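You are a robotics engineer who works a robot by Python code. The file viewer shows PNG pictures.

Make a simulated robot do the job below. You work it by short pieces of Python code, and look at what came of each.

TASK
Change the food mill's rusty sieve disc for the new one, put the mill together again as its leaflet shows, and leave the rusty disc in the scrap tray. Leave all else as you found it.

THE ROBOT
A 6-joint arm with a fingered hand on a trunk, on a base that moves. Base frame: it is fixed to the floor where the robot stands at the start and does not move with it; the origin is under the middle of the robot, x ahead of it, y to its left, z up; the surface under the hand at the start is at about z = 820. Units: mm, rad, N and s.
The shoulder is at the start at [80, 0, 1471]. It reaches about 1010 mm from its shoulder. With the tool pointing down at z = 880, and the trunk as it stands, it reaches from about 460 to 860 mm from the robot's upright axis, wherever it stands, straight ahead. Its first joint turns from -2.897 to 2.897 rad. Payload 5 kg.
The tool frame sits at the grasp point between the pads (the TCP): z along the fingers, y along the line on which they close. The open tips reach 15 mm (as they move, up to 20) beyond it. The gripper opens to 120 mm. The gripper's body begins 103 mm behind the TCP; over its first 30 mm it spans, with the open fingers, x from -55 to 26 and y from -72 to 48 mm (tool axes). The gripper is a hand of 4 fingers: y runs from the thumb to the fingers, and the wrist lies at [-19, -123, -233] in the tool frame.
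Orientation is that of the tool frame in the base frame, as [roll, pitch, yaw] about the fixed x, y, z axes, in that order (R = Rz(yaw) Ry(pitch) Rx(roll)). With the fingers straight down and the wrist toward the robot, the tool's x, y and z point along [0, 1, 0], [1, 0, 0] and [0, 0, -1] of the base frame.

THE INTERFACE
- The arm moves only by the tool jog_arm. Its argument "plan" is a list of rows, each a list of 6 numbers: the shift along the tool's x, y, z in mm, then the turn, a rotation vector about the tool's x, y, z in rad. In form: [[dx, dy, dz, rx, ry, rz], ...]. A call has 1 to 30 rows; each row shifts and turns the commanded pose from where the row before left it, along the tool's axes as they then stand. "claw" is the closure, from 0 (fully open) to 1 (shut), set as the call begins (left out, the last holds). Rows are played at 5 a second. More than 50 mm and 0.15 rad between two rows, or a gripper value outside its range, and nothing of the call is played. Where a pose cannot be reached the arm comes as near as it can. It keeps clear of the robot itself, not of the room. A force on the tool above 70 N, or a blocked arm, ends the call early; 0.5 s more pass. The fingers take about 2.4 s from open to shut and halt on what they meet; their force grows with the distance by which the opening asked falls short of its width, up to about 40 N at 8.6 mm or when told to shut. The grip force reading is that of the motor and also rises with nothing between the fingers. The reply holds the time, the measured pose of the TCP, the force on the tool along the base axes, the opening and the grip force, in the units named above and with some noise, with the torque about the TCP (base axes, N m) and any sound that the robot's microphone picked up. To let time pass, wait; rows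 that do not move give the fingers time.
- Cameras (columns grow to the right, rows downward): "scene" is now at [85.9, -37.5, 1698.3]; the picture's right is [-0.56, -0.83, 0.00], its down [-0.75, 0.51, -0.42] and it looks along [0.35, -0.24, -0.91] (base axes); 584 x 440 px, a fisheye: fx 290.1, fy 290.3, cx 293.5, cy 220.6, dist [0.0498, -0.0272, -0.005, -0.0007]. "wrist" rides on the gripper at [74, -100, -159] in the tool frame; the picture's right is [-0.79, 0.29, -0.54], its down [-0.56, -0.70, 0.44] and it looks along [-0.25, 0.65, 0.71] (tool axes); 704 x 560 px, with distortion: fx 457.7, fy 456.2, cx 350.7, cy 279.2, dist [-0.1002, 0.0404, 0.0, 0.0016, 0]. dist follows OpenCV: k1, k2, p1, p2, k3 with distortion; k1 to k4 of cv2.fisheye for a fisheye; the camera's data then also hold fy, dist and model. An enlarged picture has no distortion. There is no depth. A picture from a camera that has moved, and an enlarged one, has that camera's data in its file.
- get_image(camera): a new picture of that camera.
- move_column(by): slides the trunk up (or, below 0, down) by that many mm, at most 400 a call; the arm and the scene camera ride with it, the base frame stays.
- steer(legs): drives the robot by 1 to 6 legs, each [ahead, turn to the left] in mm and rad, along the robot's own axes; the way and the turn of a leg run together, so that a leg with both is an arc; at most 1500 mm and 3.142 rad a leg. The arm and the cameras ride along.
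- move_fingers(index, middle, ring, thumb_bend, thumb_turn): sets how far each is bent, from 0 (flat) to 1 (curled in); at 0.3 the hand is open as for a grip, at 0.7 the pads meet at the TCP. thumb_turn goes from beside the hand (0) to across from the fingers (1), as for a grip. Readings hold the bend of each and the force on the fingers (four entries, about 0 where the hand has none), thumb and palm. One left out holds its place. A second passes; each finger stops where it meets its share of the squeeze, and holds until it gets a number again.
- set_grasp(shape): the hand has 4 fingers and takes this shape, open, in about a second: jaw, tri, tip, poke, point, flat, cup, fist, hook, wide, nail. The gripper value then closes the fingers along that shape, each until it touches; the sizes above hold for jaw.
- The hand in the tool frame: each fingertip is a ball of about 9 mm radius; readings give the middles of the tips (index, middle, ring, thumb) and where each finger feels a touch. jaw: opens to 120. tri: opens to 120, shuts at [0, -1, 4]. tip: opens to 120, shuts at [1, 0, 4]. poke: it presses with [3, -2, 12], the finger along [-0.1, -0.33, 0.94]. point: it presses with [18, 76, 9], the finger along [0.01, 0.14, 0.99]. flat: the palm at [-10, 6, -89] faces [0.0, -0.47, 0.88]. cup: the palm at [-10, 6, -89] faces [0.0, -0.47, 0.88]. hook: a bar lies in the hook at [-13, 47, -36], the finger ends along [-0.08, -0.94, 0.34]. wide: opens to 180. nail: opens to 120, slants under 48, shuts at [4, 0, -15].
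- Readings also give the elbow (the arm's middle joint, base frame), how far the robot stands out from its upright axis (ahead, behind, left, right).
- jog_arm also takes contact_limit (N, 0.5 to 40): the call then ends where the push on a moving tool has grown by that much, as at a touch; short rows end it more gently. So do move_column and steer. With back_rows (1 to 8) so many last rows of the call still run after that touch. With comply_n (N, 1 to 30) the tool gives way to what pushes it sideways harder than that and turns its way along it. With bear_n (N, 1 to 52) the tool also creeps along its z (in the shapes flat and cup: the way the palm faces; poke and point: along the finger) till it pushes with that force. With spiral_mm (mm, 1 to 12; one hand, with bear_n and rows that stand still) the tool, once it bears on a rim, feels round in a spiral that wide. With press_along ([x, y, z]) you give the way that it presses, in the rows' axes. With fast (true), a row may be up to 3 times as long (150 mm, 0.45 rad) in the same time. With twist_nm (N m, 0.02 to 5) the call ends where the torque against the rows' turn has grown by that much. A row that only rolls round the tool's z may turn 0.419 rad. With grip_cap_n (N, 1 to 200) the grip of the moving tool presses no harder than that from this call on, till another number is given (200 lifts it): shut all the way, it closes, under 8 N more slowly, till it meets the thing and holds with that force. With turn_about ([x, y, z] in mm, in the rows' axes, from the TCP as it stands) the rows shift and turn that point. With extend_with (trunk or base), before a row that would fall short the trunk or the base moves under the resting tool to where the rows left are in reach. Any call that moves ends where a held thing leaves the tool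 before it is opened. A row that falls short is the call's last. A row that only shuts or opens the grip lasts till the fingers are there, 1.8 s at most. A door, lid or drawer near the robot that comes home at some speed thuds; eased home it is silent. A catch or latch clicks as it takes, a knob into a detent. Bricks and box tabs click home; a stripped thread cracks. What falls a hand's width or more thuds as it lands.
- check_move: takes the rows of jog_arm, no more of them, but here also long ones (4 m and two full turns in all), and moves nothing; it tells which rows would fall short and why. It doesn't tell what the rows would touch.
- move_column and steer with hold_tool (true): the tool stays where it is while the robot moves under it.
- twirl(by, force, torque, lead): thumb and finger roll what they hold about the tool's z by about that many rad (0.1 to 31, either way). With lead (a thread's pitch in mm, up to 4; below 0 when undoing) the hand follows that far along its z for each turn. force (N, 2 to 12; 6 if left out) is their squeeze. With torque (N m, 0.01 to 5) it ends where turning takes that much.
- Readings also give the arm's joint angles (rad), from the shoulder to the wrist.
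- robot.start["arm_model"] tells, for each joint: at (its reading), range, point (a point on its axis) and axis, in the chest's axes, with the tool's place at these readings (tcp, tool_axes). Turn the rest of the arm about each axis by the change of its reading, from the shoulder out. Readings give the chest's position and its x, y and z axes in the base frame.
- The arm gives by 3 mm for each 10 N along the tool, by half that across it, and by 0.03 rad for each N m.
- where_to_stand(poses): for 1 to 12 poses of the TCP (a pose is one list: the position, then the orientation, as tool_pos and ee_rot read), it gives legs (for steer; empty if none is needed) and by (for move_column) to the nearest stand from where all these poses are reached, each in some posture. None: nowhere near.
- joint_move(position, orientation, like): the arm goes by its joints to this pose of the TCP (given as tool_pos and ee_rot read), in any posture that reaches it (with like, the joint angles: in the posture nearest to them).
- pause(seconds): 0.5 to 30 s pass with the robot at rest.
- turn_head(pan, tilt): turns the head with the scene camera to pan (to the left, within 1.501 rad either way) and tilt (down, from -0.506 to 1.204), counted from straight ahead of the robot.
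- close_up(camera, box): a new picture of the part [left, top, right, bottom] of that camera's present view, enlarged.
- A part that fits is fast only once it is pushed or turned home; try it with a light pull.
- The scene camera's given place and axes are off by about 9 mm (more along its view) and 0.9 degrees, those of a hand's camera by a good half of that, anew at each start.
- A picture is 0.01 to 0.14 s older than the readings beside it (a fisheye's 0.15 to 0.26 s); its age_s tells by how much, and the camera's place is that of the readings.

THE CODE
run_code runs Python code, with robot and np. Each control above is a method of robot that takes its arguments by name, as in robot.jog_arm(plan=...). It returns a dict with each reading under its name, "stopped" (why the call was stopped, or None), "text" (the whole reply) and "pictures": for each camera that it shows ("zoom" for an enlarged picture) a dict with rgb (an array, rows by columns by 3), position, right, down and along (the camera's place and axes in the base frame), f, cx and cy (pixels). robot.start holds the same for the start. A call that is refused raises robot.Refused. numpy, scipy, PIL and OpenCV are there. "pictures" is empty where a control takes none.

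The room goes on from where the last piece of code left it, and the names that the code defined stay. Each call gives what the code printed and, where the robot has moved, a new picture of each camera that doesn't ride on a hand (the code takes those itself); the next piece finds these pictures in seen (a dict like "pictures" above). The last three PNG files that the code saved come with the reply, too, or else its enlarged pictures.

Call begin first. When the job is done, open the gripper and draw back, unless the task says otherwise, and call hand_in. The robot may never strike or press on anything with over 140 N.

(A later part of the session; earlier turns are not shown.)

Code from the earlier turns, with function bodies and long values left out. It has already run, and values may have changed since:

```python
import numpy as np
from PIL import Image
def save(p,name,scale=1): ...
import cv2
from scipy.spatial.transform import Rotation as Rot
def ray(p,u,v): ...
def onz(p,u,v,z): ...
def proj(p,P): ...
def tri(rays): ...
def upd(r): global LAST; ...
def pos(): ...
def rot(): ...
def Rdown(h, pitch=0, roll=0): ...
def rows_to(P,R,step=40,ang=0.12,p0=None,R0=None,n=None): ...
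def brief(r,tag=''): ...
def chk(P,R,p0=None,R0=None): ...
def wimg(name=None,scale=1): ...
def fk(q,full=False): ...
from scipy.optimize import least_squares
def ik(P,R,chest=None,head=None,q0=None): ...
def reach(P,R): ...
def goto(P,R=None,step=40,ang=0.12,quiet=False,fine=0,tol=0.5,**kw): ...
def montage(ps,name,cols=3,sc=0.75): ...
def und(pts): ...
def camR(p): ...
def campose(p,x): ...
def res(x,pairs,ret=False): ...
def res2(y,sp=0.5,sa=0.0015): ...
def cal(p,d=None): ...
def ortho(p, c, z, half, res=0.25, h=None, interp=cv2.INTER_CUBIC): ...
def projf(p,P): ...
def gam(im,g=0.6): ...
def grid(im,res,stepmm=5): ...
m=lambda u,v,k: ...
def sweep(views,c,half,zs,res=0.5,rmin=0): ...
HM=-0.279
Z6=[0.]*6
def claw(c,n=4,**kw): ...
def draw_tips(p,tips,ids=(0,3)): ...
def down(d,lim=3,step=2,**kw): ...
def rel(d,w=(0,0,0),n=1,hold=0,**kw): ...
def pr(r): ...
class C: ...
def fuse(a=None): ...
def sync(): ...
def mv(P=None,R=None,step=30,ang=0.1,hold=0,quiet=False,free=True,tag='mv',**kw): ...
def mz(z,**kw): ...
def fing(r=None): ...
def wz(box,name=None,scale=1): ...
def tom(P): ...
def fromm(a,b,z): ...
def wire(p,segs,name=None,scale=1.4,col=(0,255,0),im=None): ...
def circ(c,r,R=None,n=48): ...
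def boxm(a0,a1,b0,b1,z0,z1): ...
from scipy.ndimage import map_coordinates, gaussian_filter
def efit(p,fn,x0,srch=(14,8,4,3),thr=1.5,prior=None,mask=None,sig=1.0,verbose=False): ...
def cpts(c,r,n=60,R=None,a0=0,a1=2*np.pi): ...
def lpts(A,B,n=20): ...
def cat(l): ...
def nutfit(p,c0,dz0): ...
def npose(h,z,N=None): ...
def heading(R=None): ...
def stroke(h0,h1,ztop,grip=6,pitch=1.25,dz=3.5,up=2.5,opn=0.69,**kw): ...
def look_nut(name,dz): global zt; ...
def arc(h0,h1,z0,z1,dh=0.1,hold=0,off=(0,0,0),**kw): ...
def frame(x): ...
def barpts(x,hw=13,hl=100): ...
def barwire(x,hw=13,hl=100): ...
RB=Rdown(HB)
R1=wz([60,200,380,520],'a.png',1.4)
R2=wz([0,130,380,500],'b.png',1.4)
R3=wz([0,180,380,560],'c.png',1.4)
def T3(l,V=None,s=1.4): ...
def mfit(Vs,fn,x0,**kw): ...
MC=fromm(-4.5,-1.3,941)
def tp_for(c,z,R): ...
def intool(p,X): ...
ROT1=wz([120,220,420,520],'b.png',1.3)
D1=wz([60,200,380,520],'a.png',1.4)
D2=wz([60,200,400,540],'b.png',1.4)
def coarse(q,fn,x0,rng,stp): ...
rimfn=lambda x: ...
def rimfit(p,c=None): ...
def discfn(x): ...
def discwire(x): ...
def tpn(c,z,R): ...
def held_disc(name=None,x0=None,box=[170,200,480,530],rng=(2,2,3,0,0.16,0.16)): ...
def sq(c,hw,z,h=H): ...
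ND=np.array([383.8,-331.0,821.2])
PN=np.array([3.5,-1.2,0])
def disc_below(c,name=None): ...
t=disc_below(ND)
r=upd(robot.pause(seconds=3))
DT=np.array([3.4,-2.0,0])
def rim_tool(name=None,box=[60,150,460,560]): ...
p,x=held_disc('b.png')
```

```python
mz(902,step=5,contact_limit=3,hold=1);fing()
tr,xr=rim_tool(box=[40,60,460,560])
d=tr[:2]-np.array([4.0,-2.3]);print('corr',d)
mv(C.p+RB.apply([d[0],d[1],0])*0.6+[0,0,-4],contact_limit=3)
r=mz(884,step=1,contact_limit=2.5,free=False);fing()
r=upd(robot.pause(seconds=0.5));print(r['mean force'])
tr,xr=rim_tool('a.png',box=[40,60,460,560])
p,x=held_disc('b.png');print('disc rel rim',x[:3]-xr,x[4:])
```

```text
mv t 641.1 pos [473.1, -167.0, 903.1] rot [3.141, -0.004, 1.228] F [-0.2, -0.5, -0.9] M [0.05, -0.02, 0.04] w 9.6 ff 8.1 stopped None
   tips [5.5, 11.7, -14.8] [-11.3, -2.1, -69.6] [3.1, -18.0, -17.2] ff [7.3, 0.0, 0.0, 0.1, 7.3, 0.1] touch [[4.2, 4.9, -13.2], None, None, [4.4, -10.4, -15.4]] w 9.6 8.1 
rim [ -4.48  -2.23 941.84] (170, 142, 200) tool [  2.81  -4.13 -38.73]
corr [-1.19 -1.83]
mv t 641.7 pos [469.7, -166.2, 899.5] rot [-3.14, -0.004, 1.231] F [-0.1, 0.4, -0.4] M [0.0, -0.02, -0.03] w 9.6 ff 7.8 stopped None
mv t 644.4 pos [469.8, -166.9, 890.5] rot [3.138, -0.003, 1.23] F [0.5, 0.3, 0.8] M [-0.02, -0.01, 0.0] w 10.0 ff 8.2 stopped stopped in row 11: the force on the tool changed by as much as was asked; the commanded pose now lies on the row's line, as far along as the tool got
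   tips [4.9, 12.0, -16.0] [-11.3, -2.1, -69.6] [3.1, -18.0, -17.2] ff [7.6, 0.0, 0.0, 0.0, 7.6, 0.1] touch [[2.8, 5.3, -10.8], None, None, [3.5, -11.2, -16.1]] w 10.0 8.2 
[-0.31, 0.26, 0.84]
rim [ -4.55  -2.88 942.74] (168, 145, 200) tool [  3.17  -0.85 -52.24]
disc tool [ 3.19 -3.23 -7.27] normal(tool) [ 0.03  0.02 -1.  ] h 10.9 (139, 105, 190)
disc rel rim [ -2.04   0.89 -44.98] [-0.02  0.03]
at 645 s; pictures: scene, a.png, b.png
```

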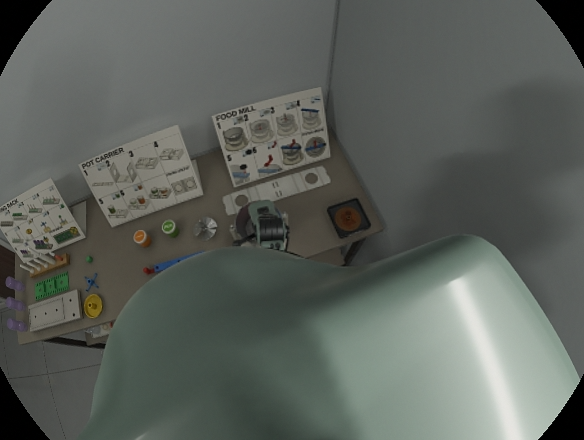

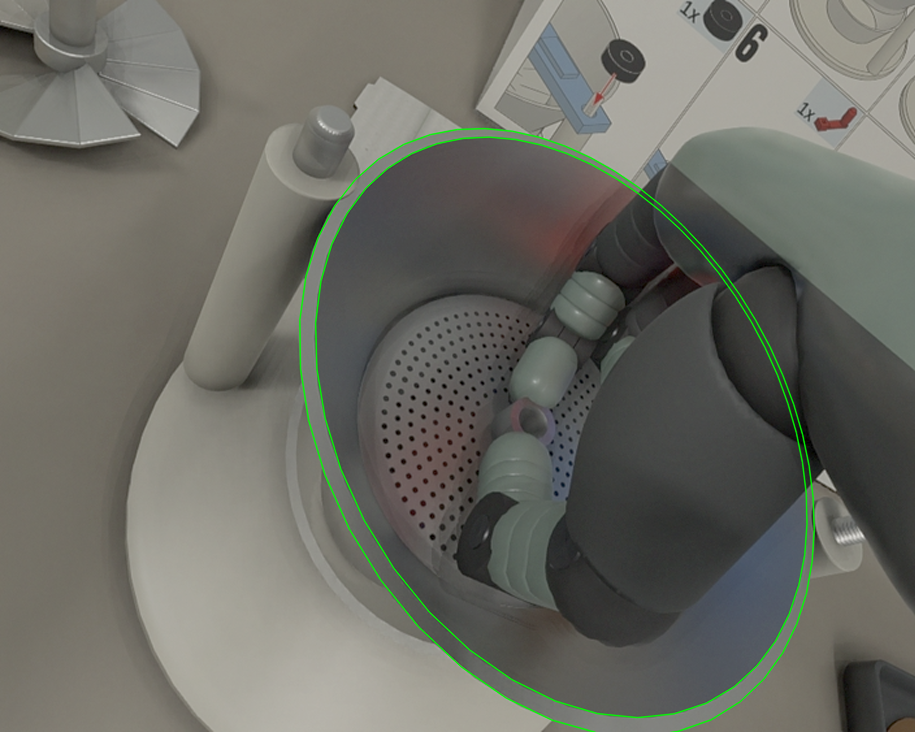

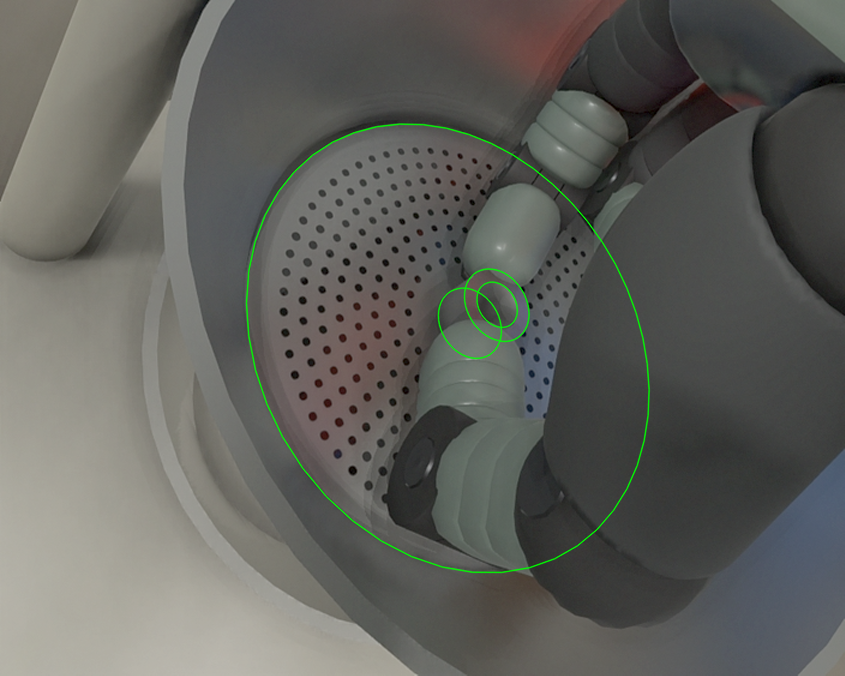

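```python
r=claw(0.83,5);fing()
mz(915,step=4,contact_limit=4);fing()
mz(1000,step=15)
mv(fromm(-35,-40,1000),RB,hold=1)
def seat_check(name):
    p=wz([60,200,380,520]);xr,i=rimfit(p);q=cal(p)
    f2=lambda x:cat([cpts(np.r_[x[:2],x[2]+12],8,40),cpts(np.r_[x[:2],x[2]+12],5,30),cpts(x,50,80)])
    x=coarse(q,f2,np.r_[xr[:2],xr[2]-47.7],(2.5,2.5,2),(0.5,0.5,1));x,j=efit(q,discfn,np.r_[x,12,0,0],srch=(3,3),prior=[5,5,5,0.1,0.1,0.1])
    print('rim',tom(xr),i,'disc rel rim',x[:3]-xr,'tilt',x[4:],j)
    wire(q,discwire(x),name,1.4);return p,xr,x
p,xr,xd=seat_check('a.png');Image.fromarray(cv2.resize(gam(p['rgb']),None,fx=1.4,fy=1.4)).save('b.png')
```

```text
tips [4.8, 17.6, -15.1] [-10.9, -3.2, -65.8] [2.8, -21.3, -17.6] ff [0.2, 0.0, 0.0, 0.0, 0.0, 0.0] touch None w 21.2 0.1 
mv t 648.6 pos [469.4, -167.0, 916.2] rot [3.139, -0.004, 1.231] F [-0.4, 0.1, -0.7] M [-0.02, -0.01, -0.03] w 21.7 ff 0.1 stopped None
   tips [4.4, 19.4, -15.0] [-10.3, -3.9, -55.9] [2.8, -21.3, -17.6] ff [0.1, 0.1, 0.1, 0.0, 0.0, 0.0] touch None w 21.7 0.1 
mv t 650.2 pos [470.4, -166.1, 1000.1] rot [3.141, -0.003, 1.228] F [0.4, -0.1, 0.0] M [0.01, -0.02, 0.01] w 21.7 ff 0.0 stopped None
mv t 651.2 pos [428.6, -193.2, 998.4] rot [3.139, 0.0, 1.229] F [0.8, -0.6, -0.4] M [-0.01, 0.06, 0.0] w 21.7 ff 0.0 stopped None
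rim [ -4.12  -2.31 941.25] (162, 149, 200) disc rel rim [ -1.79  -0.   -46.09] tilt [-0.  0.] (189, 181, 190)
at 651 s; pictures: scene, a.png, b.png
```

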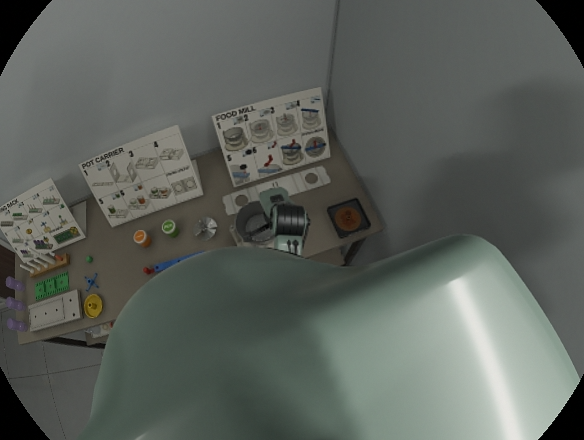

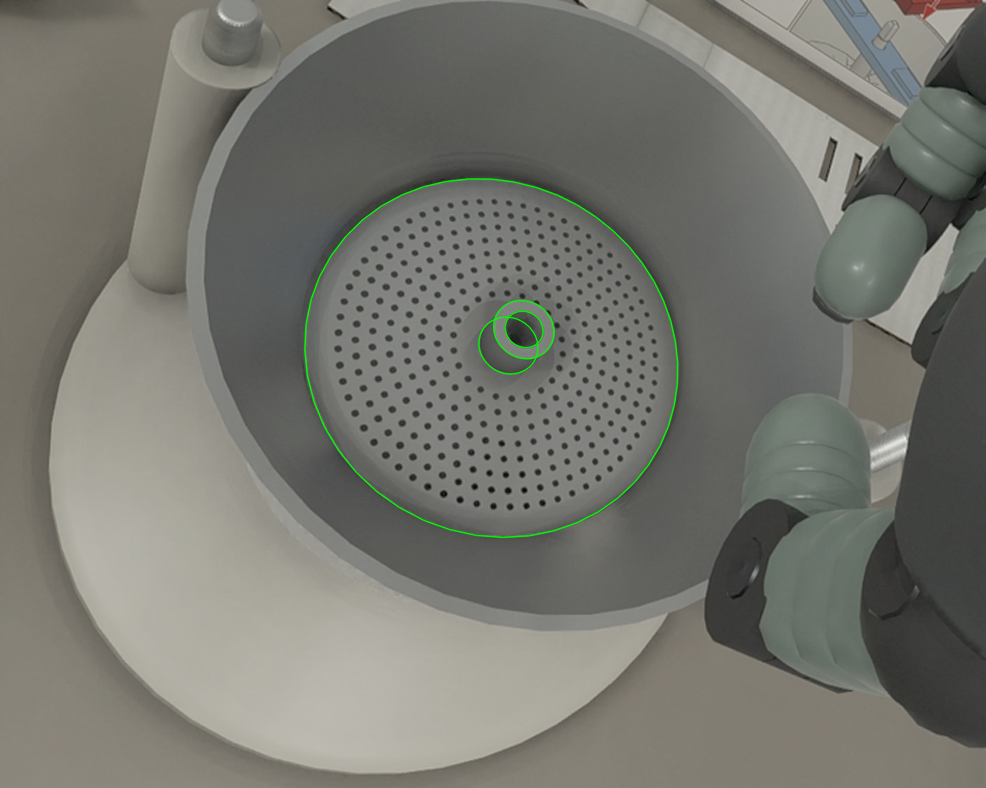

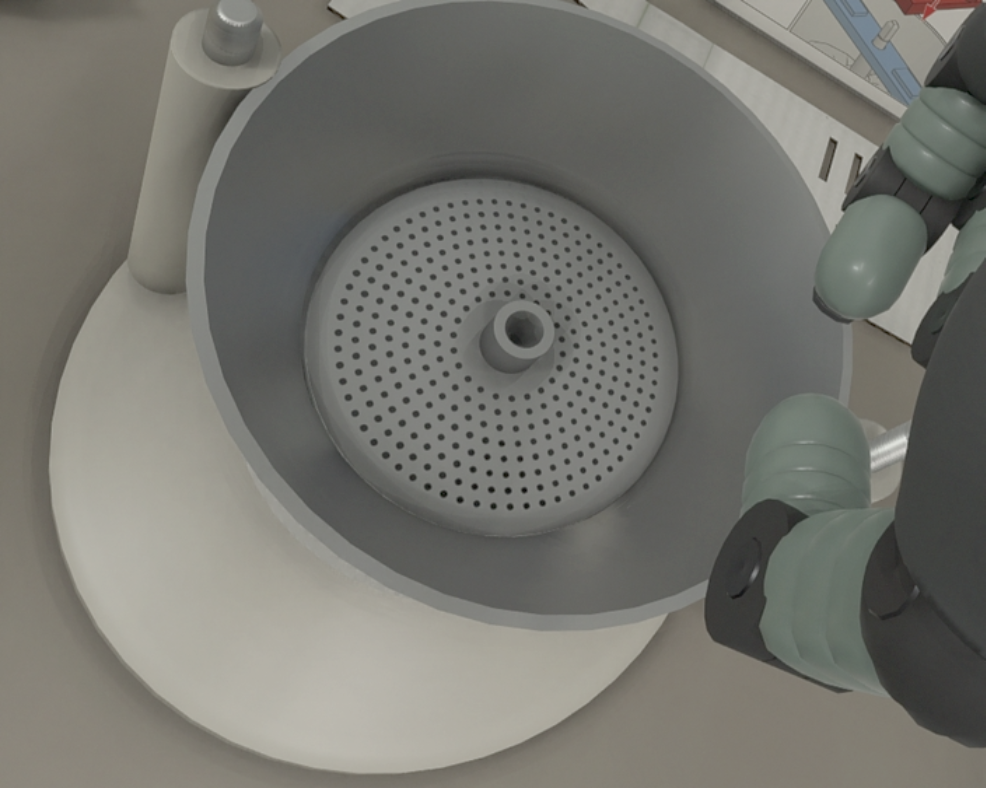

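```python
PNEW=p
def holes(p,x):
    q=cal(p);g=cv2.cvtColor(gam(p['rgb']),cv2.COLOR_RGB2GRAY).astype(float)
    col=gam(p['rgb']).astype(float);d=np.linalg.norm(gaussian_filter(col,(1.3,1.3,0))-gaussian_filter(col,(4,4,0)),axis=2)
    dd=gaussian_filter(g,4)-gaussian_filter(g,1.3)
    from scipy.ndimage import maximum_filter
    m=(dd==maximum_filter(dd,7))&(dd>3);v,u=np.nonzero(m);k=(u>2)&(v>2)&(u<g.shape[1]-3)&(v<g.shape[0]-3);u=u[k];v=v[k]
    du=0.5*(dd[v,u-1]-dd[v,u+1])/(dd[v,u-1]-2*dd[v,u]+dd[v,u+1]);dv=0.5*(dd[v-1,u]-dd[v+1,u])/(dd[v-1,u]-2*dd[v,u]+dd[v+1,u])
    R_=np.array([ray(q,a,b)[1] for a,b in zip(u+du,v+dv)]);o=np.array(q['position'])
    def rad(y):
        n=Rot.from_rotvec([y[3],y[4],0]).apply([0,0,1]);t=((y[:3]-o)@n)/(R_@n);return np.linalg.norm(o+R_*t[:,None]-y[:3],axis=1)
    y=np.r_[x[:3],0,0];r=rad(y);k=(r>17)&(r<45);R_=R_[k];r=r[k]
    ring=lambda r:r0+4*np.round((r-r0)/4)
    for it in range(3):
        tg=ring(rad(y));y=least_squares(lambda y:rad(y)-tg,y,loss='cauchy',f_scale=0.15,x_scale=[1,1,1,.02,.02]).x
    e=rad(y)-tg;return y,np.median(np.abs(e)),len(e),np.sort(r)[-40:][::8]
r0=43
for nm,pp,x0,rim in (('rusty1',D1,np.r_[D1['rim']+[-1.1,2,-47]],D1['rim']),('rusty2',D2,np.r_[D2['rim']+[-1,1.7,-47]],D2['rim']),('new',PNEW,xd,xr)):
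    y,e,n,rr=holes(pp,x0);print(nm,y[:3]-rim,np.degrees(y[3:]),round(e,3),n,rr)
```

```text
rusty1 [ -1.     2.07 -47.93] [-0.05 -0.05] 0.025 322 [42.75 42.87 43.06 43.2  43.31]
rusty2 [ -0.89   1.97 -48.15] [-0.19  0.07] 0.023 322 [42.53 42.83 43.11 43.37 43.61]
new [ -0.83  -0.68 -47.99] [-0.15 -0.01] 0.017 322 [42.63 42.69 42.79 42.9  42.95]
at 651 s; pictures: none, as the robot has not moved
```

```python
RP=np.array([47.3,np.radians(95),-19.3,-0.7,11.3,0.0])  # r, span, zlow, zhigh (rel hub top), hub r, inner dz
def rotframe(x): return np.array(x[:3]),Rot.from_rotvec([x[4],x[5],0])*Rot.from_euler('z',x[3])
def rotor_segs(g):
    segs=[]
    for b in range(3):
        V=[np.array([g[0]*np.cos(b*2*np.pi/3+k*g[1]/4),g[0]*np.sin(b*2*np.pi/3+k*g[1]/4),g[2]+(g[3]-g[2])*k/4]) for k in range(5)]
        segs+=[(V[k],V[k+1]) for k in range(4)]
        for k in (0,4): segs.append((V[k],np.r_[V[k][:2]*0.4,V[k][2]+g[5]*(1 if k==0 else -1)]))
    return segs
def rotfn(x,g=None):
    g=RP if g is None else g
    c,R=rotframe(x);P,T=cat([lpts(a+(b-a)*0.1,a+(b-a)*0.9,9) for a,b in rotor_segs(g)]+[cpts([0,0,0],g[4],36)])
    return R.apply(P)+c,R.apply(T)
def rotwire(x):
    c,R=rotframe(x);return [R.apply(np.array(s))+c for s in rotor_segs(RP)]+[circ(c,RP[4],R),circ(c+R.apply([0,0,23.5]),7,R),circ(c+R.apply([0,0,45]),5,R),circ(c+R.apply([0,0,59.5]),2,R),circ(c+R.apply([0,0,-19.5]),4.5,R)]
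ims=[];GS=[]
for p in (R1,R2,R3):
    xr_,i=rimfit(p);q=cal(p)
    x=coarse(q,rotfn,np.r_[xr_[:2],xr_[2]-26,HM+np.radians(149.5),0,0],(1.5,1.5,1.5,0.04),(0.75,0.75,1.5,0.02))
    x,i=efit(q,rotfn,x,srch=(5,3,3),prior=[3,3,3,0.1,0.02,0.02]);
    y,j=efit(q,lambda y:rotfn(np.r_[y[:4],0,0],y[4:]),np.r_[x[:4],RP],srch=(4,3,3),prior=[3,3,1,0.1,1,0.05,1,1,1,2])
    print(x[:3]-xr_,np.degrees(x[3:]),i,y[:3]-xr_,y[4:],j);GS.append(y[4:])
RP=np.mean(GS,0)
q=cal(ROT1);c=onz(q,362/1.3,306/1.3,839.5)
x=coarse(q,rotfn,np.r_[c,HM+np.radians(149.5)-0.06,0,0],(2,2,2,0.2),(1,1,2,0.025));x,i=efit(q,rotfn,x,srch=(6,4,3,3),prior=[3,3,3,0.1,0.05,0.05]);print(tom(x[:3]),np.degrees(x[3:]),i);ROTX=x
wire(q,rotwire(x),'a.png',1.5)
print('orig yaw',np.degrees(HM+np.radians(149.5)))
```

```text
[ -1.22   0.58 -25.74] [132.94  -0.02  -0.17] (192, 144, 198) [ -1.12   0.51 -25.72] [ 47.4    1.68 -19.34  -1.25  11.01   0.99] (193, 179, 198)
[ -1.51   0.31 -25.13] [132.6    0.31   0.11] (186, 167, 198) [ -0.95   0.28 -24.92] [ 47.52   1.68 -20.55  -2.54  11.54   0.73] (189, 181, 198)
[ -0.52   0.95 -26.03] [133.05  -0.41  -0.17] (194, 143, 198) [ -0.41   0.11 -25.75] [ 47.7    1.68 -20.77  -3.03  11.61   0.74] (193, 187, 198)
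[ 89.07 195.19 838.02] [129.01   0.18  -0.25] (191, 182, 198)
orig yaw 133.51447751585005
at 651 s; pictures: a.png
```

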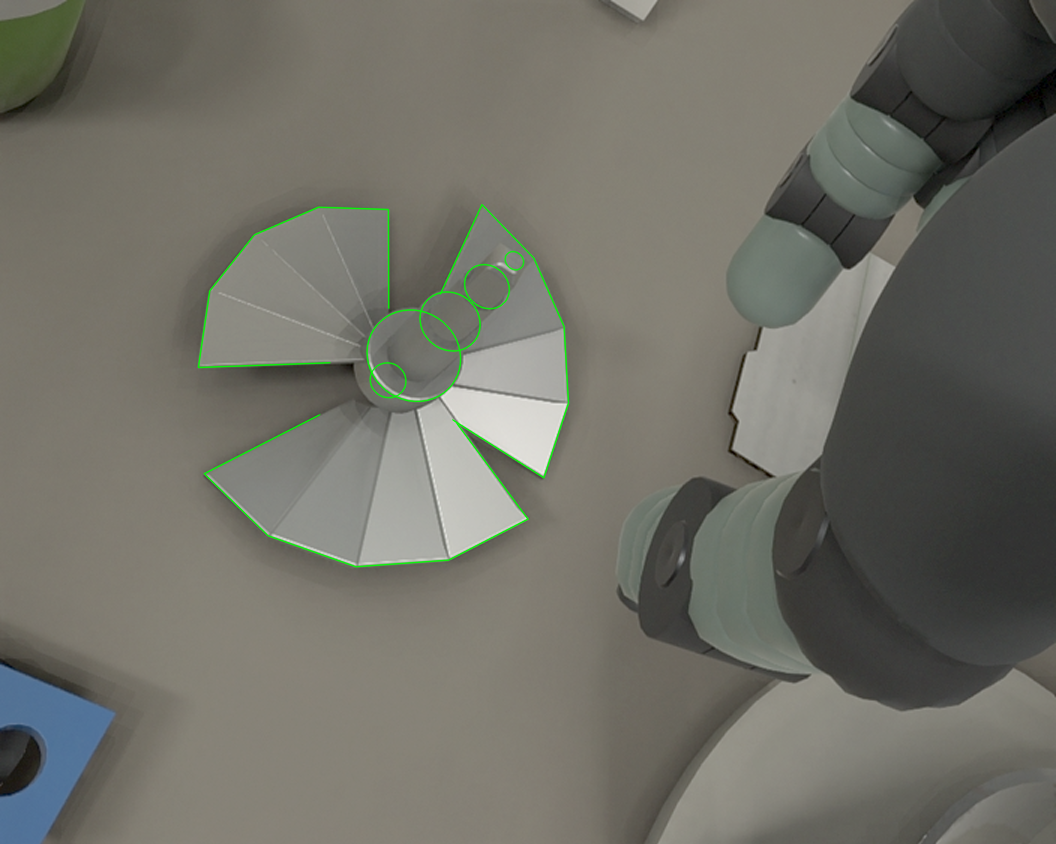

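```python
mz(1010)
upd(robot.set_grasp(shape='tip'));claw(0.7,5)
PCT=np.array([1.0,-1.5,0])
mv(tp_for(ROTX,1010,RB),RB,step=25)
mv(tp_for(ROTX,925,RB),RB,step=20)
mv(tp_for(ROTX,880,RB),RB,step=8,contact_limit=3,hold=1)
def rot_tool(x0,name=None,rng=(2.5,2.5,2.5,0.05),stp=(1.25,1.25,1.25,0.025),box=[170,230,470,540],prior=[4,4,4,0.2,0.1,0.1]):
    p=wz(box);q=cal(p)
    x=coarse(q,rotfn,x0,rng,stp);x,i=efit(q,rotfn,x,srch=(8,5,3,3),prior=prior)
    c,R=rotframe(x);t=intool(p,c);pin=intool(p,c+R.apply([0,0,-19.5]))
    print('rotor',tom(c),np.degrees(x[3:]),i,'hub tool',t,'pin tool',pin)
    if name: wire(q,rotwire(x),name,1.3)
    return p,x,t,pin
p,x,t,pin=rot_tool(ROTX,'a.png')
mv(C.p+RB.apply([t[0]-PCT[0],t[1]-PCT[1],0])*0.8+[0,0,-(t[2]-21.5)],step=4,contact_limit=3,hold=1)
p,x,t,pin=rot_tool(x,'b.png');fing()
```

```text
mv t 651.8 pos [429.7, -192.0, 1008.3] rot [-3.14, 0.002, 1.229] F [-0.3, -0.8, 0.7] M [-0.01, -0.07, -0.01] w 21.7 ff 0.0 stopped None
mv t 658.3 pos [616.3, 0.6, 1006.3] rot [3.141, 0.003, 1.228] F [-0.1, 0.8, 0.0] M [0.03, 0.0, 0.0] w 36.3 ff 0.1 stopped None
mv t 659.7 pos [615.7, -2.1, 926.8] rot [3.141, 0.002, 1.231] F [0.3, 0.6, 0.0] M [0.01, -0.01, 0.03] w 36.3 ff 0.1 stopped None
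mv t 661.8 pos [616.2, -1.5, 879.3] rot [3.139, 0.002, 1.231] F [0.2, 0.7, 0.0] M [0.01, 0.01, -0.03] w 36.3 ff 0.0 stopped None
rotor [ 86.64 195.36 838.33] [129.03   0.25   0.05] (172, 144, 198) hub tool [ 1.77 -5.07 40.95] pin tool [ 1.88 -5.16 60.45]
mv t 663.4 pos [612.0, -0.2, 860.4] rot [3.139, 0.001, 1.231] F [0.6, 0.1, -0.3] M [0.03, -0.03, 0.02] w 36.3 ff 0.0 stopped None
rotor [ 88.62 195.17 839.06] [129.1    0.06   0.07] (150, 126, 198) hub tool [ 1.82  1.37 21.34] pin tool [ 1.85  1.3  40.84]
   tips [0.0, 26.7, 4.9] [-11.5, -3.5, -54.6] [0.6, -28.8, 2.5] ff [0.0, 0.0, 0.0, 0.1, 0.0, 0.0] touch None w 36.3 0.0
at 663 s; pictures: scene, a.png, b.png
```

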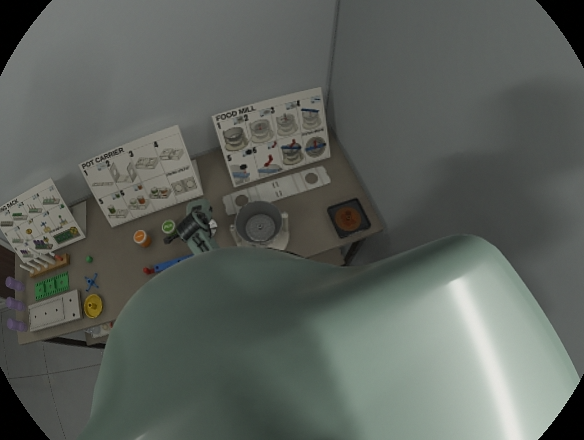

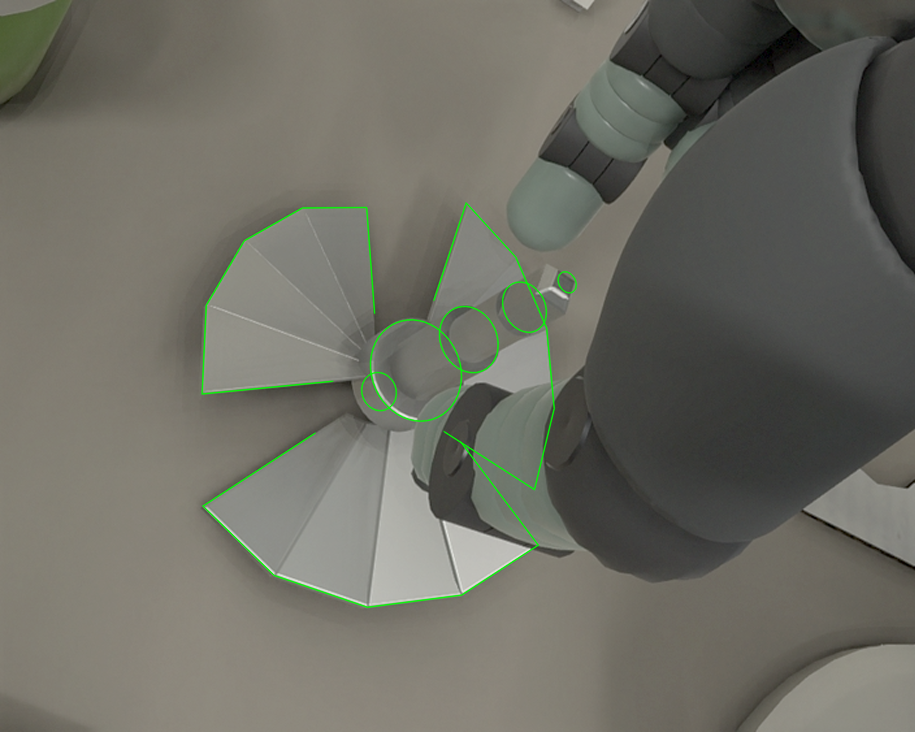

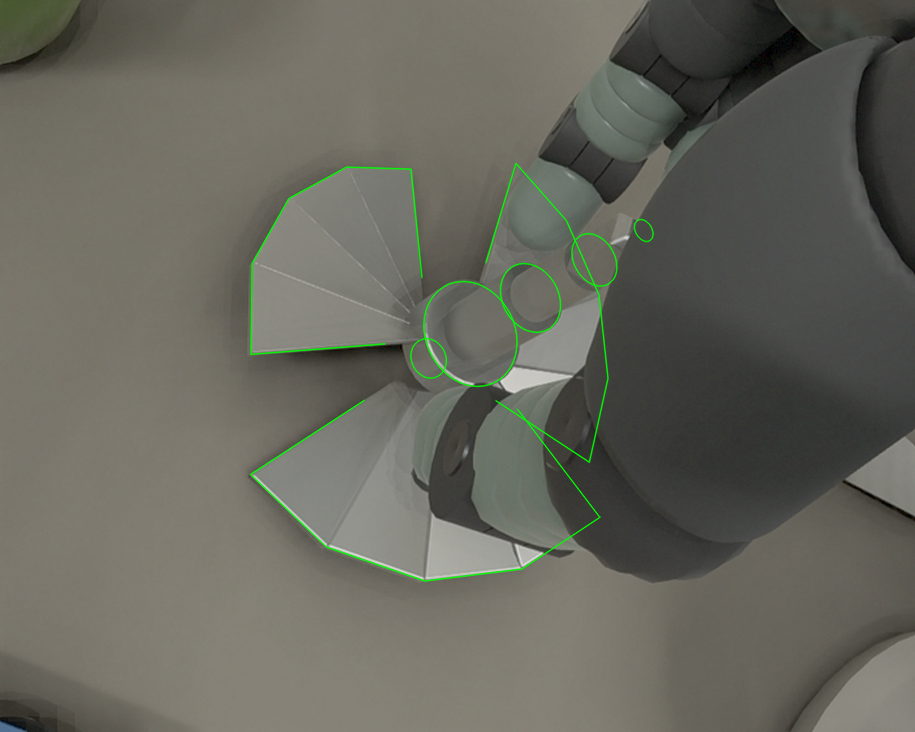

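```python
def nudge(dt,dz=0,**kw):
    return mv(C.p+C.R.apply([dt[0],dt[1],0])+[0,0,dz],quiet=True,free=False,hold=1,**kw)
for k in range(5):
    e=t[:2]-PCT[:2]
    if abs(e[0])<0.7 and abs(e[1])<1.2: break
    nudge(e*0.6);p,x,t,pin=rot_tool(x)
r=claw(1.0,5,grip_cap_n=8);brief(r);fing()
p,x,t,pin=rot_tool(x,'a.png',rng=(2.5,2.5,1.25,0.45),stp=(1.25,1.25,1.25,0.03))
r=mz(C.p[2]+20,step=4,free=False,hold=2);fing();print(r['mean force'])
x[2]+=20
p,x,t,pin=rot_tool(x,'b.png',rng=(2.5,2.5,1.25,0.45),stp=(1.25,1.25,1.25,0.03))
```

```text
rotor [ 88.53 195.95 839.12] [129.2   -0.3    0.27] (145, 124, 198) hub tool [-0.01 -0.71 21.28] pin tool [-0.11 -0.81 40.78]
rotor [ 88.54 195.94 839.09] [129.21  -0.18   0.24] (144, 123, 198) hub tool [ 0.05 -0.51 21.21] pin tool [-0.02 -0.62 40.71]
rotor [ 88.2  194.51 838.96] [129.13   0.02   0.11] (146, 119, 198) hub tool [-0.59 -1.21 21.84] pin tool [-0.56 -1.27 41.34]
rotor [ 88.17 194.31 837.57] [129.08   0.32   0.13] (150, 126, 198) hub tool [ 2.09 -2.72 22.42] pin tool [ 2.22 -2.85 41.92]
rotor [ 88.58 195.38 837.75] [129.12   0.3    0.2 ] (146, 124, 198) hub tool [ 1.97 -1.31 21.84] pin tool [ 2.08 -1.46 41.34]
 t 668.5 pos [614.5, -1.1, 859.3] rot [3.139, 0.002, 1.231] F [-0.6, -0.2, -0.6] M [0.01, 0.02, 0.01] w 9.1 ff 8.1 stopped None
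   tips [2.7, 11.3, 5.1] [-11.6, -4.1, -68.7] [0.1, -16.7, 3.3] ff [7.8, 0.0, 0.1, 0.0, 7.7, 0.1] touch [[2.2, 4.8, 5.3], None, None, [1.4, -8.7, 4.1]] w 9.1 8.1 
rotor [ 88.98 195.53 838.06] [129.81   1.64   1.24] (166, 132, 198) hub tool [ 2.24 -0.95 21.23] pin tool [ 2.66 -1.58 40.71]
mv t 670.4 pos [614.7, -0.2, 879.5] rot [3.139, 0.002, 1.231] F [-0.4, -0.1, -0.4] M [-0.02, -0.01, 0.03] w 6.6 ff 8.0 stopped None
   tips [1.7, 11.6, 5.1] [-10.5, -3.0, -69.9] [0.0, -15.9, 4.0] ff [7.9, 0.0, 0.0, 0.1, 7.8, 0.0] touch [[1.1, 4.9, 5.0], None, None, [2.3, -9.3, 3.3]] w 6.6 8.0 
[0.14, -0.4, -0.67]
rotor [ 89.44 195.49 857.06] [128.78   1.25  -0.46] (160, 133, 198) hub tool [ 1.31 -0.38 22.43] pin tool [ 1.81 -0.42 41.93]
at 670 s; pictures: scene, a.png, b.png
```

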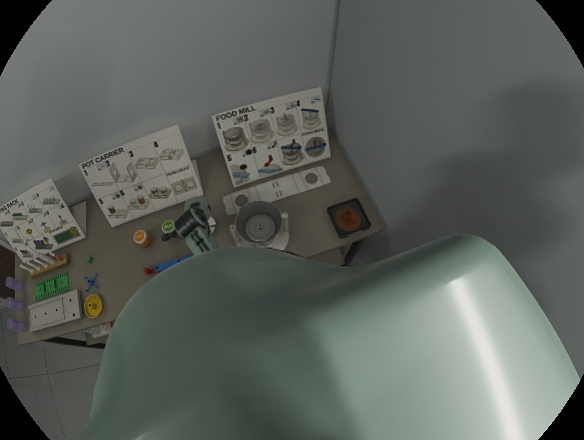

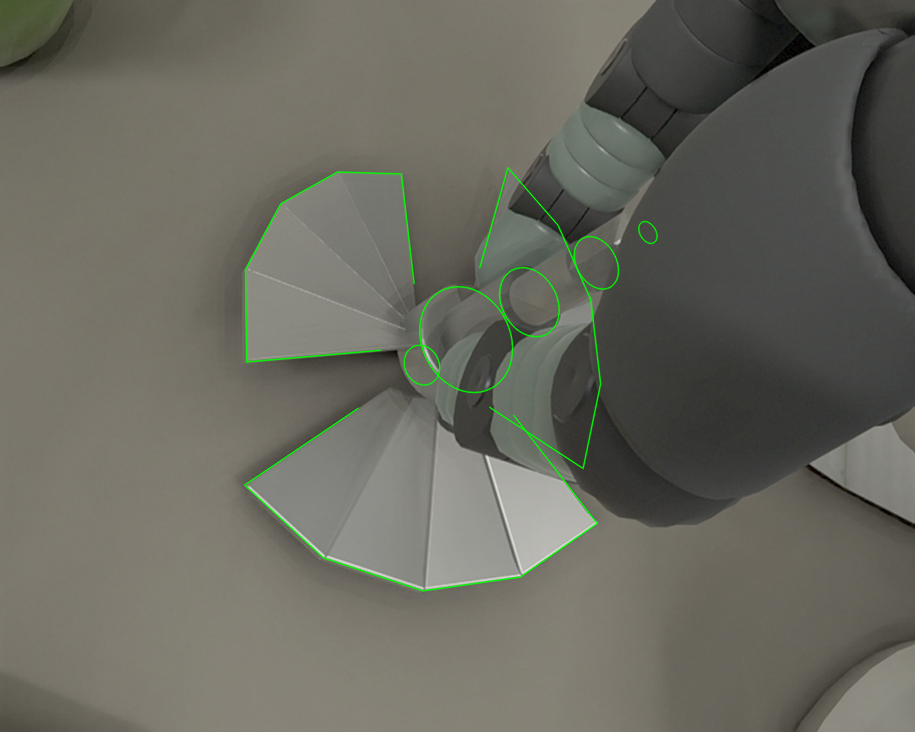

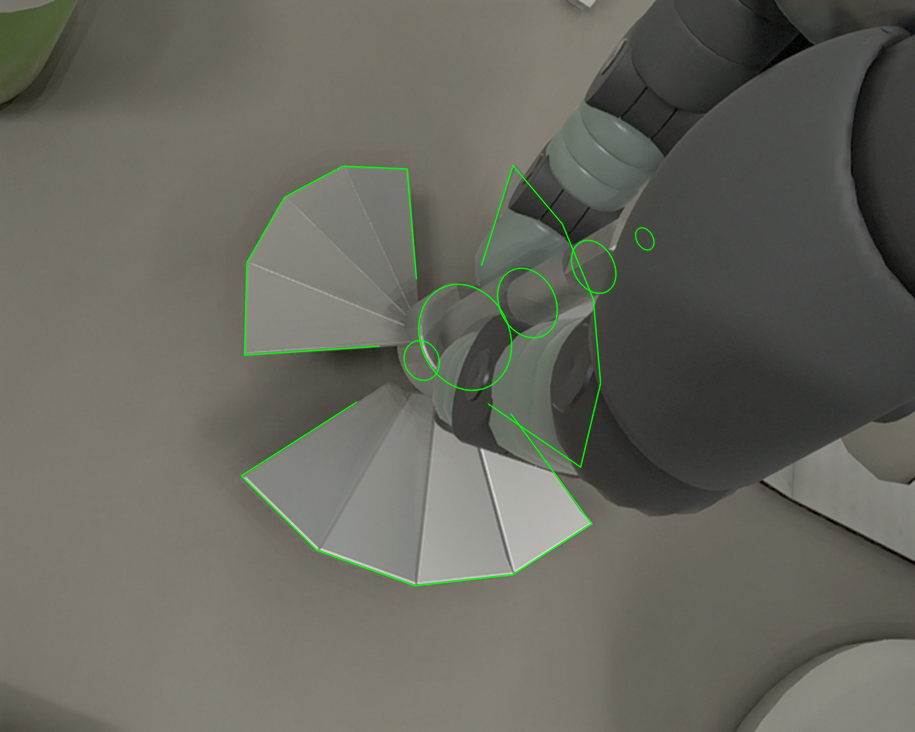

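```python
from matplotlib.path import Path
HPOLY=Path(np.array([(470,290),(470,250),(500,200),(580,90),(650,-5),(930,-5),(930,430),(740,500),(650,525),(580,488),(445,445),(425,380),(445,330),(495,305),(560,300),(600,250),(540,250)])/1.3)
def rot_tool(x0,name=None,rng=(2.5,2.5,1.25,0.3),stp=(1.25,1.25,1.25,0.03),prior=[4,4,4,0.3,0.05,0.05],msk=True):
    p=wz([170,230,470,540]);q=cal(p)
    x=coarse(q,rotfn,x0,rng,stp);x,i=efit(q,rotfn,x,srch=(8,5,3,3),prior=prior,mask=(lambda uv:~HPOLY.contains_points(uv)) if msk else None)
    c,R=rotframe(x);t=intool(p,c);pin=intool(p,c+R.apply([0,0,-19.5]))
    print('rotor',tom(c),np.degrees(x[3:]),i,'hub tool',t,'pin tool',pin)
    if name: wire(q,rotwire(x),name,1.3)
    return p,x,t,pin
p,x,t,pin=rot_tool(x)
RYAW=x[3]-heading()
def rot_guess(): return np.r_[pos()+rot().apply(t),RYAW+heading(),0,0]
DOFF=np.array([-0.83,-0.68,0])
mz(1030,step=15)
mv(np.r_[MC[:2]+DOFF[:2],1030]-RB.apply([pin[0],pin[1],0]),RB,step=15)
mz(975,step=8,contact_limit=3)
mz(955,step=4,contact_limit=3,hold=1);fing()
def rot_err(n1=None,n2=None):
    global t,pin,RYAW
    p,x,t,pin=rot_tool(rot_guess(),n1);RYAW=x[3]-heading()
    tr,xr=rim_tool(n2);hub=intool(p,xr+DOFF+[0,0,-36]);e=hub-pin;print('   hub-pin (tool)',e);return e
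e=rot_err('a.png','b.png')
```

```text
Traceback (most recent call last):
  File "code70", line 1, in <module>
    from matplotlib.path import Path
ModuleNotFoundError: No module named 'matplotlib'
at 670 s; pictures: none, as the robot has not moved
```

```python
HPOLY=(np.array([(470,290),(470,250),(500,200),(580,90),(650,-5),(930,-5),(930,430),(740,500),(650,525),(580,488),(445,445),(425,380),(445,330),(495,305),(560,300),(600,250),(540,250)])/1.3).astype(np.float32)
def outside(poly): return lambda uv:np.array([cv2.pointPolygonTest(poly,(float(a),float(b)),False)<0 for a,b in uv])
def rot_tool(x0,name=None,rng=(2.5,2.5,1.25,0.3),stp=(1.25,1.25,1.25,0.03),prior=[4,4,4,0.3,0.05,0.05],msk=True):
    p=wz([170,230,470,540]);q=cal(p)
    x=coarse(q,rotfn,x0,rng,stp);x,i=efit(q,rotfn,x,srch=(8,5,3,3),prior=prior,mask=outside(HPOLY) if msk else None)
    c,R=rotframe(x);t=intool(p,c);pin=intool(p,c+R.apply([0,0,-19.5]))
    print('rotor',tom(c),np.degrees(x[3:]),i,'hub tool',t,'pin tool',pin)
    if name: wire(q,rotwire(x),name,1.3)
    return p,x,t,pin
p,x,t,pin=rot_tool(x)
RYAW=x[3]-heading()
def rot_guess(): return np.r_[pos()+rot().apply(t),RYAW+heading(),0,0]
DOFF=np.array([-0.83,-0.68,0])
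mz(1030,step=15)
mv(np.r_[MC[:2]+DOFF[:2],1030]-RB.apply([pin[0],pin[1],0]),RB,step=15)
mz(975,step=8,contact_limit=3)
mz(955,step=4,contact_limit=3,hold=1);fing()
def rot_err(n1=None,n2=None):
    global t,pin,RYAW
    p,x,t,pin=rot_tool(rot_guess(),n1);RYAW=x[3]-heading()
    tr,xr=rim_tool(n2);hub=intool(p,xr+DOFF+[0,0,-36]);e=hub-pin;print('   hub-pin (tool)',e);return e
e=rot_err('a.png','b.png')
```

```text
rotor [ 89.42 195.53 857.24] [128.75   0.87  -0.54] (121, 114, 198) hub tool [ 1.35 -0.41 22.25] pin tool [ 1.72 -0.38 41.75]
mv t 672.7 pos [614.3, -1.9, 1031.9] rot [3.141, -0.001, 1.228] F [0.4, 0.4, 0.1] M [-0.02, -0.02, 0.04] w 6.6 ff 8.4 stopped None
mv t 676.1 pos [466.6, -165.1, 1029.2] rot [3.14, -0.001, 1.23] F [-0.6, -0.2, -0.7] M [-0.04, -0.01, 0.02] w 6.5 ff 8.1 stopped None
mv t 678.8 pos [468.2, -165.1, 975.0] rot [-3.141, 0.001, 1.23] F [0.1, -0.1, -0.6] M [-0.01, 0.01, 0.0] w 5.0 ff 8.2 stopped None
mv t 680.1 pos [469.0, -164.4, 957.0] rot [3.14, 0.001, 1.23] F [-0.2, -0.4, -0.9] M [0.05, -0.01, 0.0] w 5.0 ff 8.3 stopped None
   tips [2.1, 12.7, 6.4] [-10.5, -3.0, -69.9] [1.7, -17.0, 4.6] ff [7.3, 0.0, 0.0, 0.0, 7.3, 0.0] touch [[1.0, 5.7, 5.3], None, None, [1.6, -7.8, 4.3]] w 5.0 8.3 
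rotor [ -5.83  -1.35 934.42] [124.93   1.26   2.53] (117, 108, 198) hub tool [ 2.4  -0.85 22.58] pin tool [ 2.53 -1.84 42.05]
rim [ -4.78  -1.25 940.87] (162, 151, 200) tool [ 2.55  0.2  16.12]
   hub-pin (tool) [-0.87  1.43 10.07]
at 680 s; pictures: scene, a.png, b.png
```

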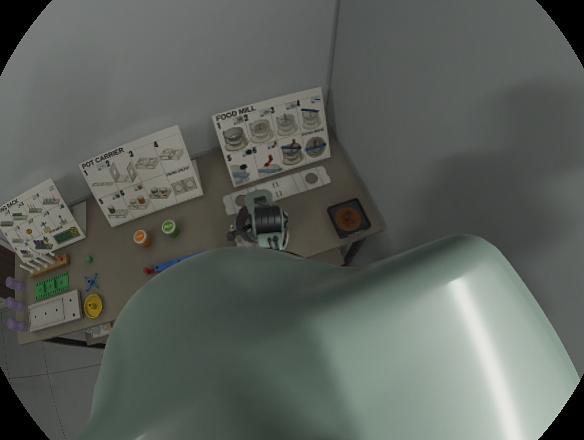

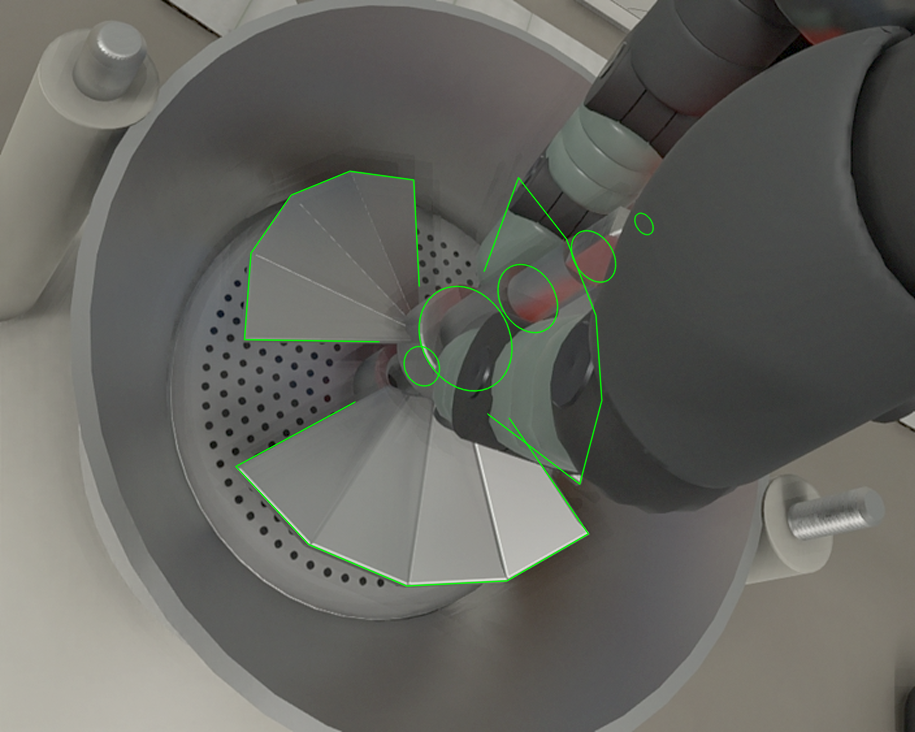

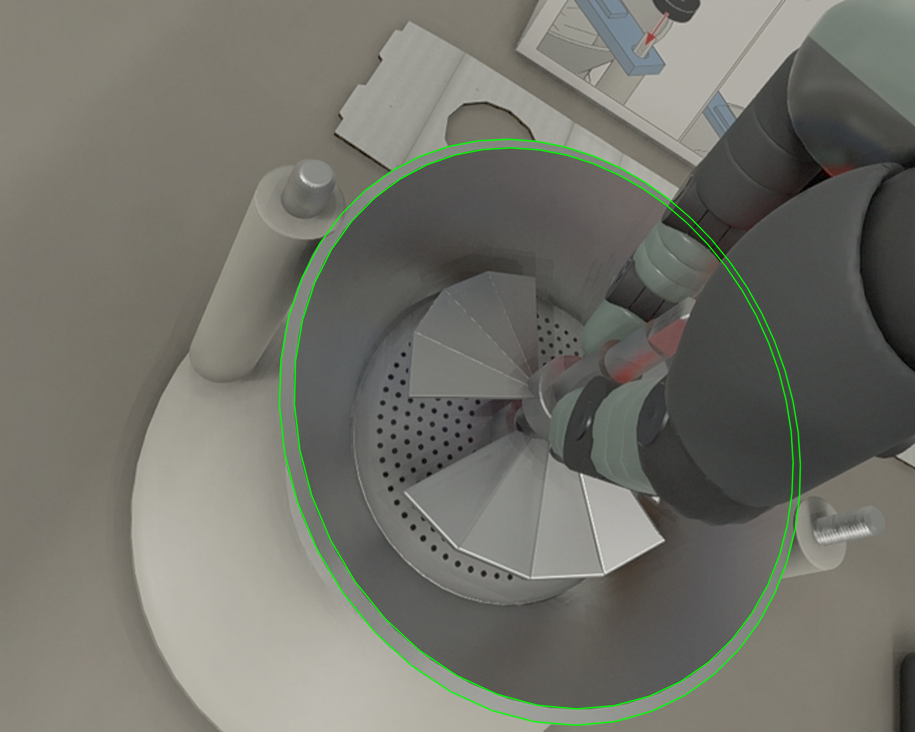

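```python
nudge(e[:2]*0.6,-6,contact_limit=3,step=3);e=rot_err()
for k in range(4):
    if np.linalg.norm(e[:2])<0.9: break
    nudge(e[:2]*0.6);e=rot_err()
r=mz(C.p[2]-e[2]-13,step=1,contact_limit=2.5,free=False);fing()
r=upd(robot.pause(seconds=0.5));print(r['mean force'])
e=rot_err('a.png','b.png')
```

```text
rotor [ -4.13  -2.43 928.92] [124.98   1.09   2.49] (116, 108, 198) hub tool [ 1.3   1.22 20.77] pin tool [ 1.39  0.31 40.25]
rim [ -3.24  -2.26 943.06] (160, 146, 200) tool [1.51 2.08 6.63]
   hub-pin (tool) [-0.76  1.24  2.38]
rotor [ -4.2   -3.26 926.56] [125.09   1.36   2.59] (117, 108, 198) hub tool [ 1.74  0.27 21.64] pin tool [ 1.91 -0.74 41.12]
rim [ -3.92  -1.85 940.95] (161, 152, 200) tool [3.16 0.49 7.25]
   hub-pin (tool) [0.37 0.62 2.13]
mv t 685.5 pos [468.3, -166.2, 936.6] rot [3.14, 0.001, 1.23] F [0.2, -0.3, 0.3] M [-0.01, 0.01, -0.02] w 6.5 ff 8.1 stopped stopped in row 16: the force on the tool changed by as much as was asked; the commanded pose now lies on the row's line, as far along as the tool got
   tips [1.8, 10.7, 5.1] [-10.5, -3.0, -69.9] [0.0, -16.3, 4.4] ff [8.1, 0.0, 0.0, 0.1, 8.0, 0.1] touch [[1.9, 4.8, 4.9], None, None, [0.7, -9.1, 3.8]] w 6.5 8.1 
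[0.05, 0.33, 1.0]
rotor [ -4.12  -3.82 915.68] [127.82  -0.12   0.15] (115, 91, 198) hub tool [ 1.96  1.07 20.92] pin tool [ 1.92  1.   40.42]
rim [ -3.33  -2.59 941.54] (151, 143, 200) tool [ 3.22  1.82 -4.94]
   hub-pin (tool) [ 0.41  0.21 -9.36]
at 686 s; pictures: scene, a.png, b.png
```

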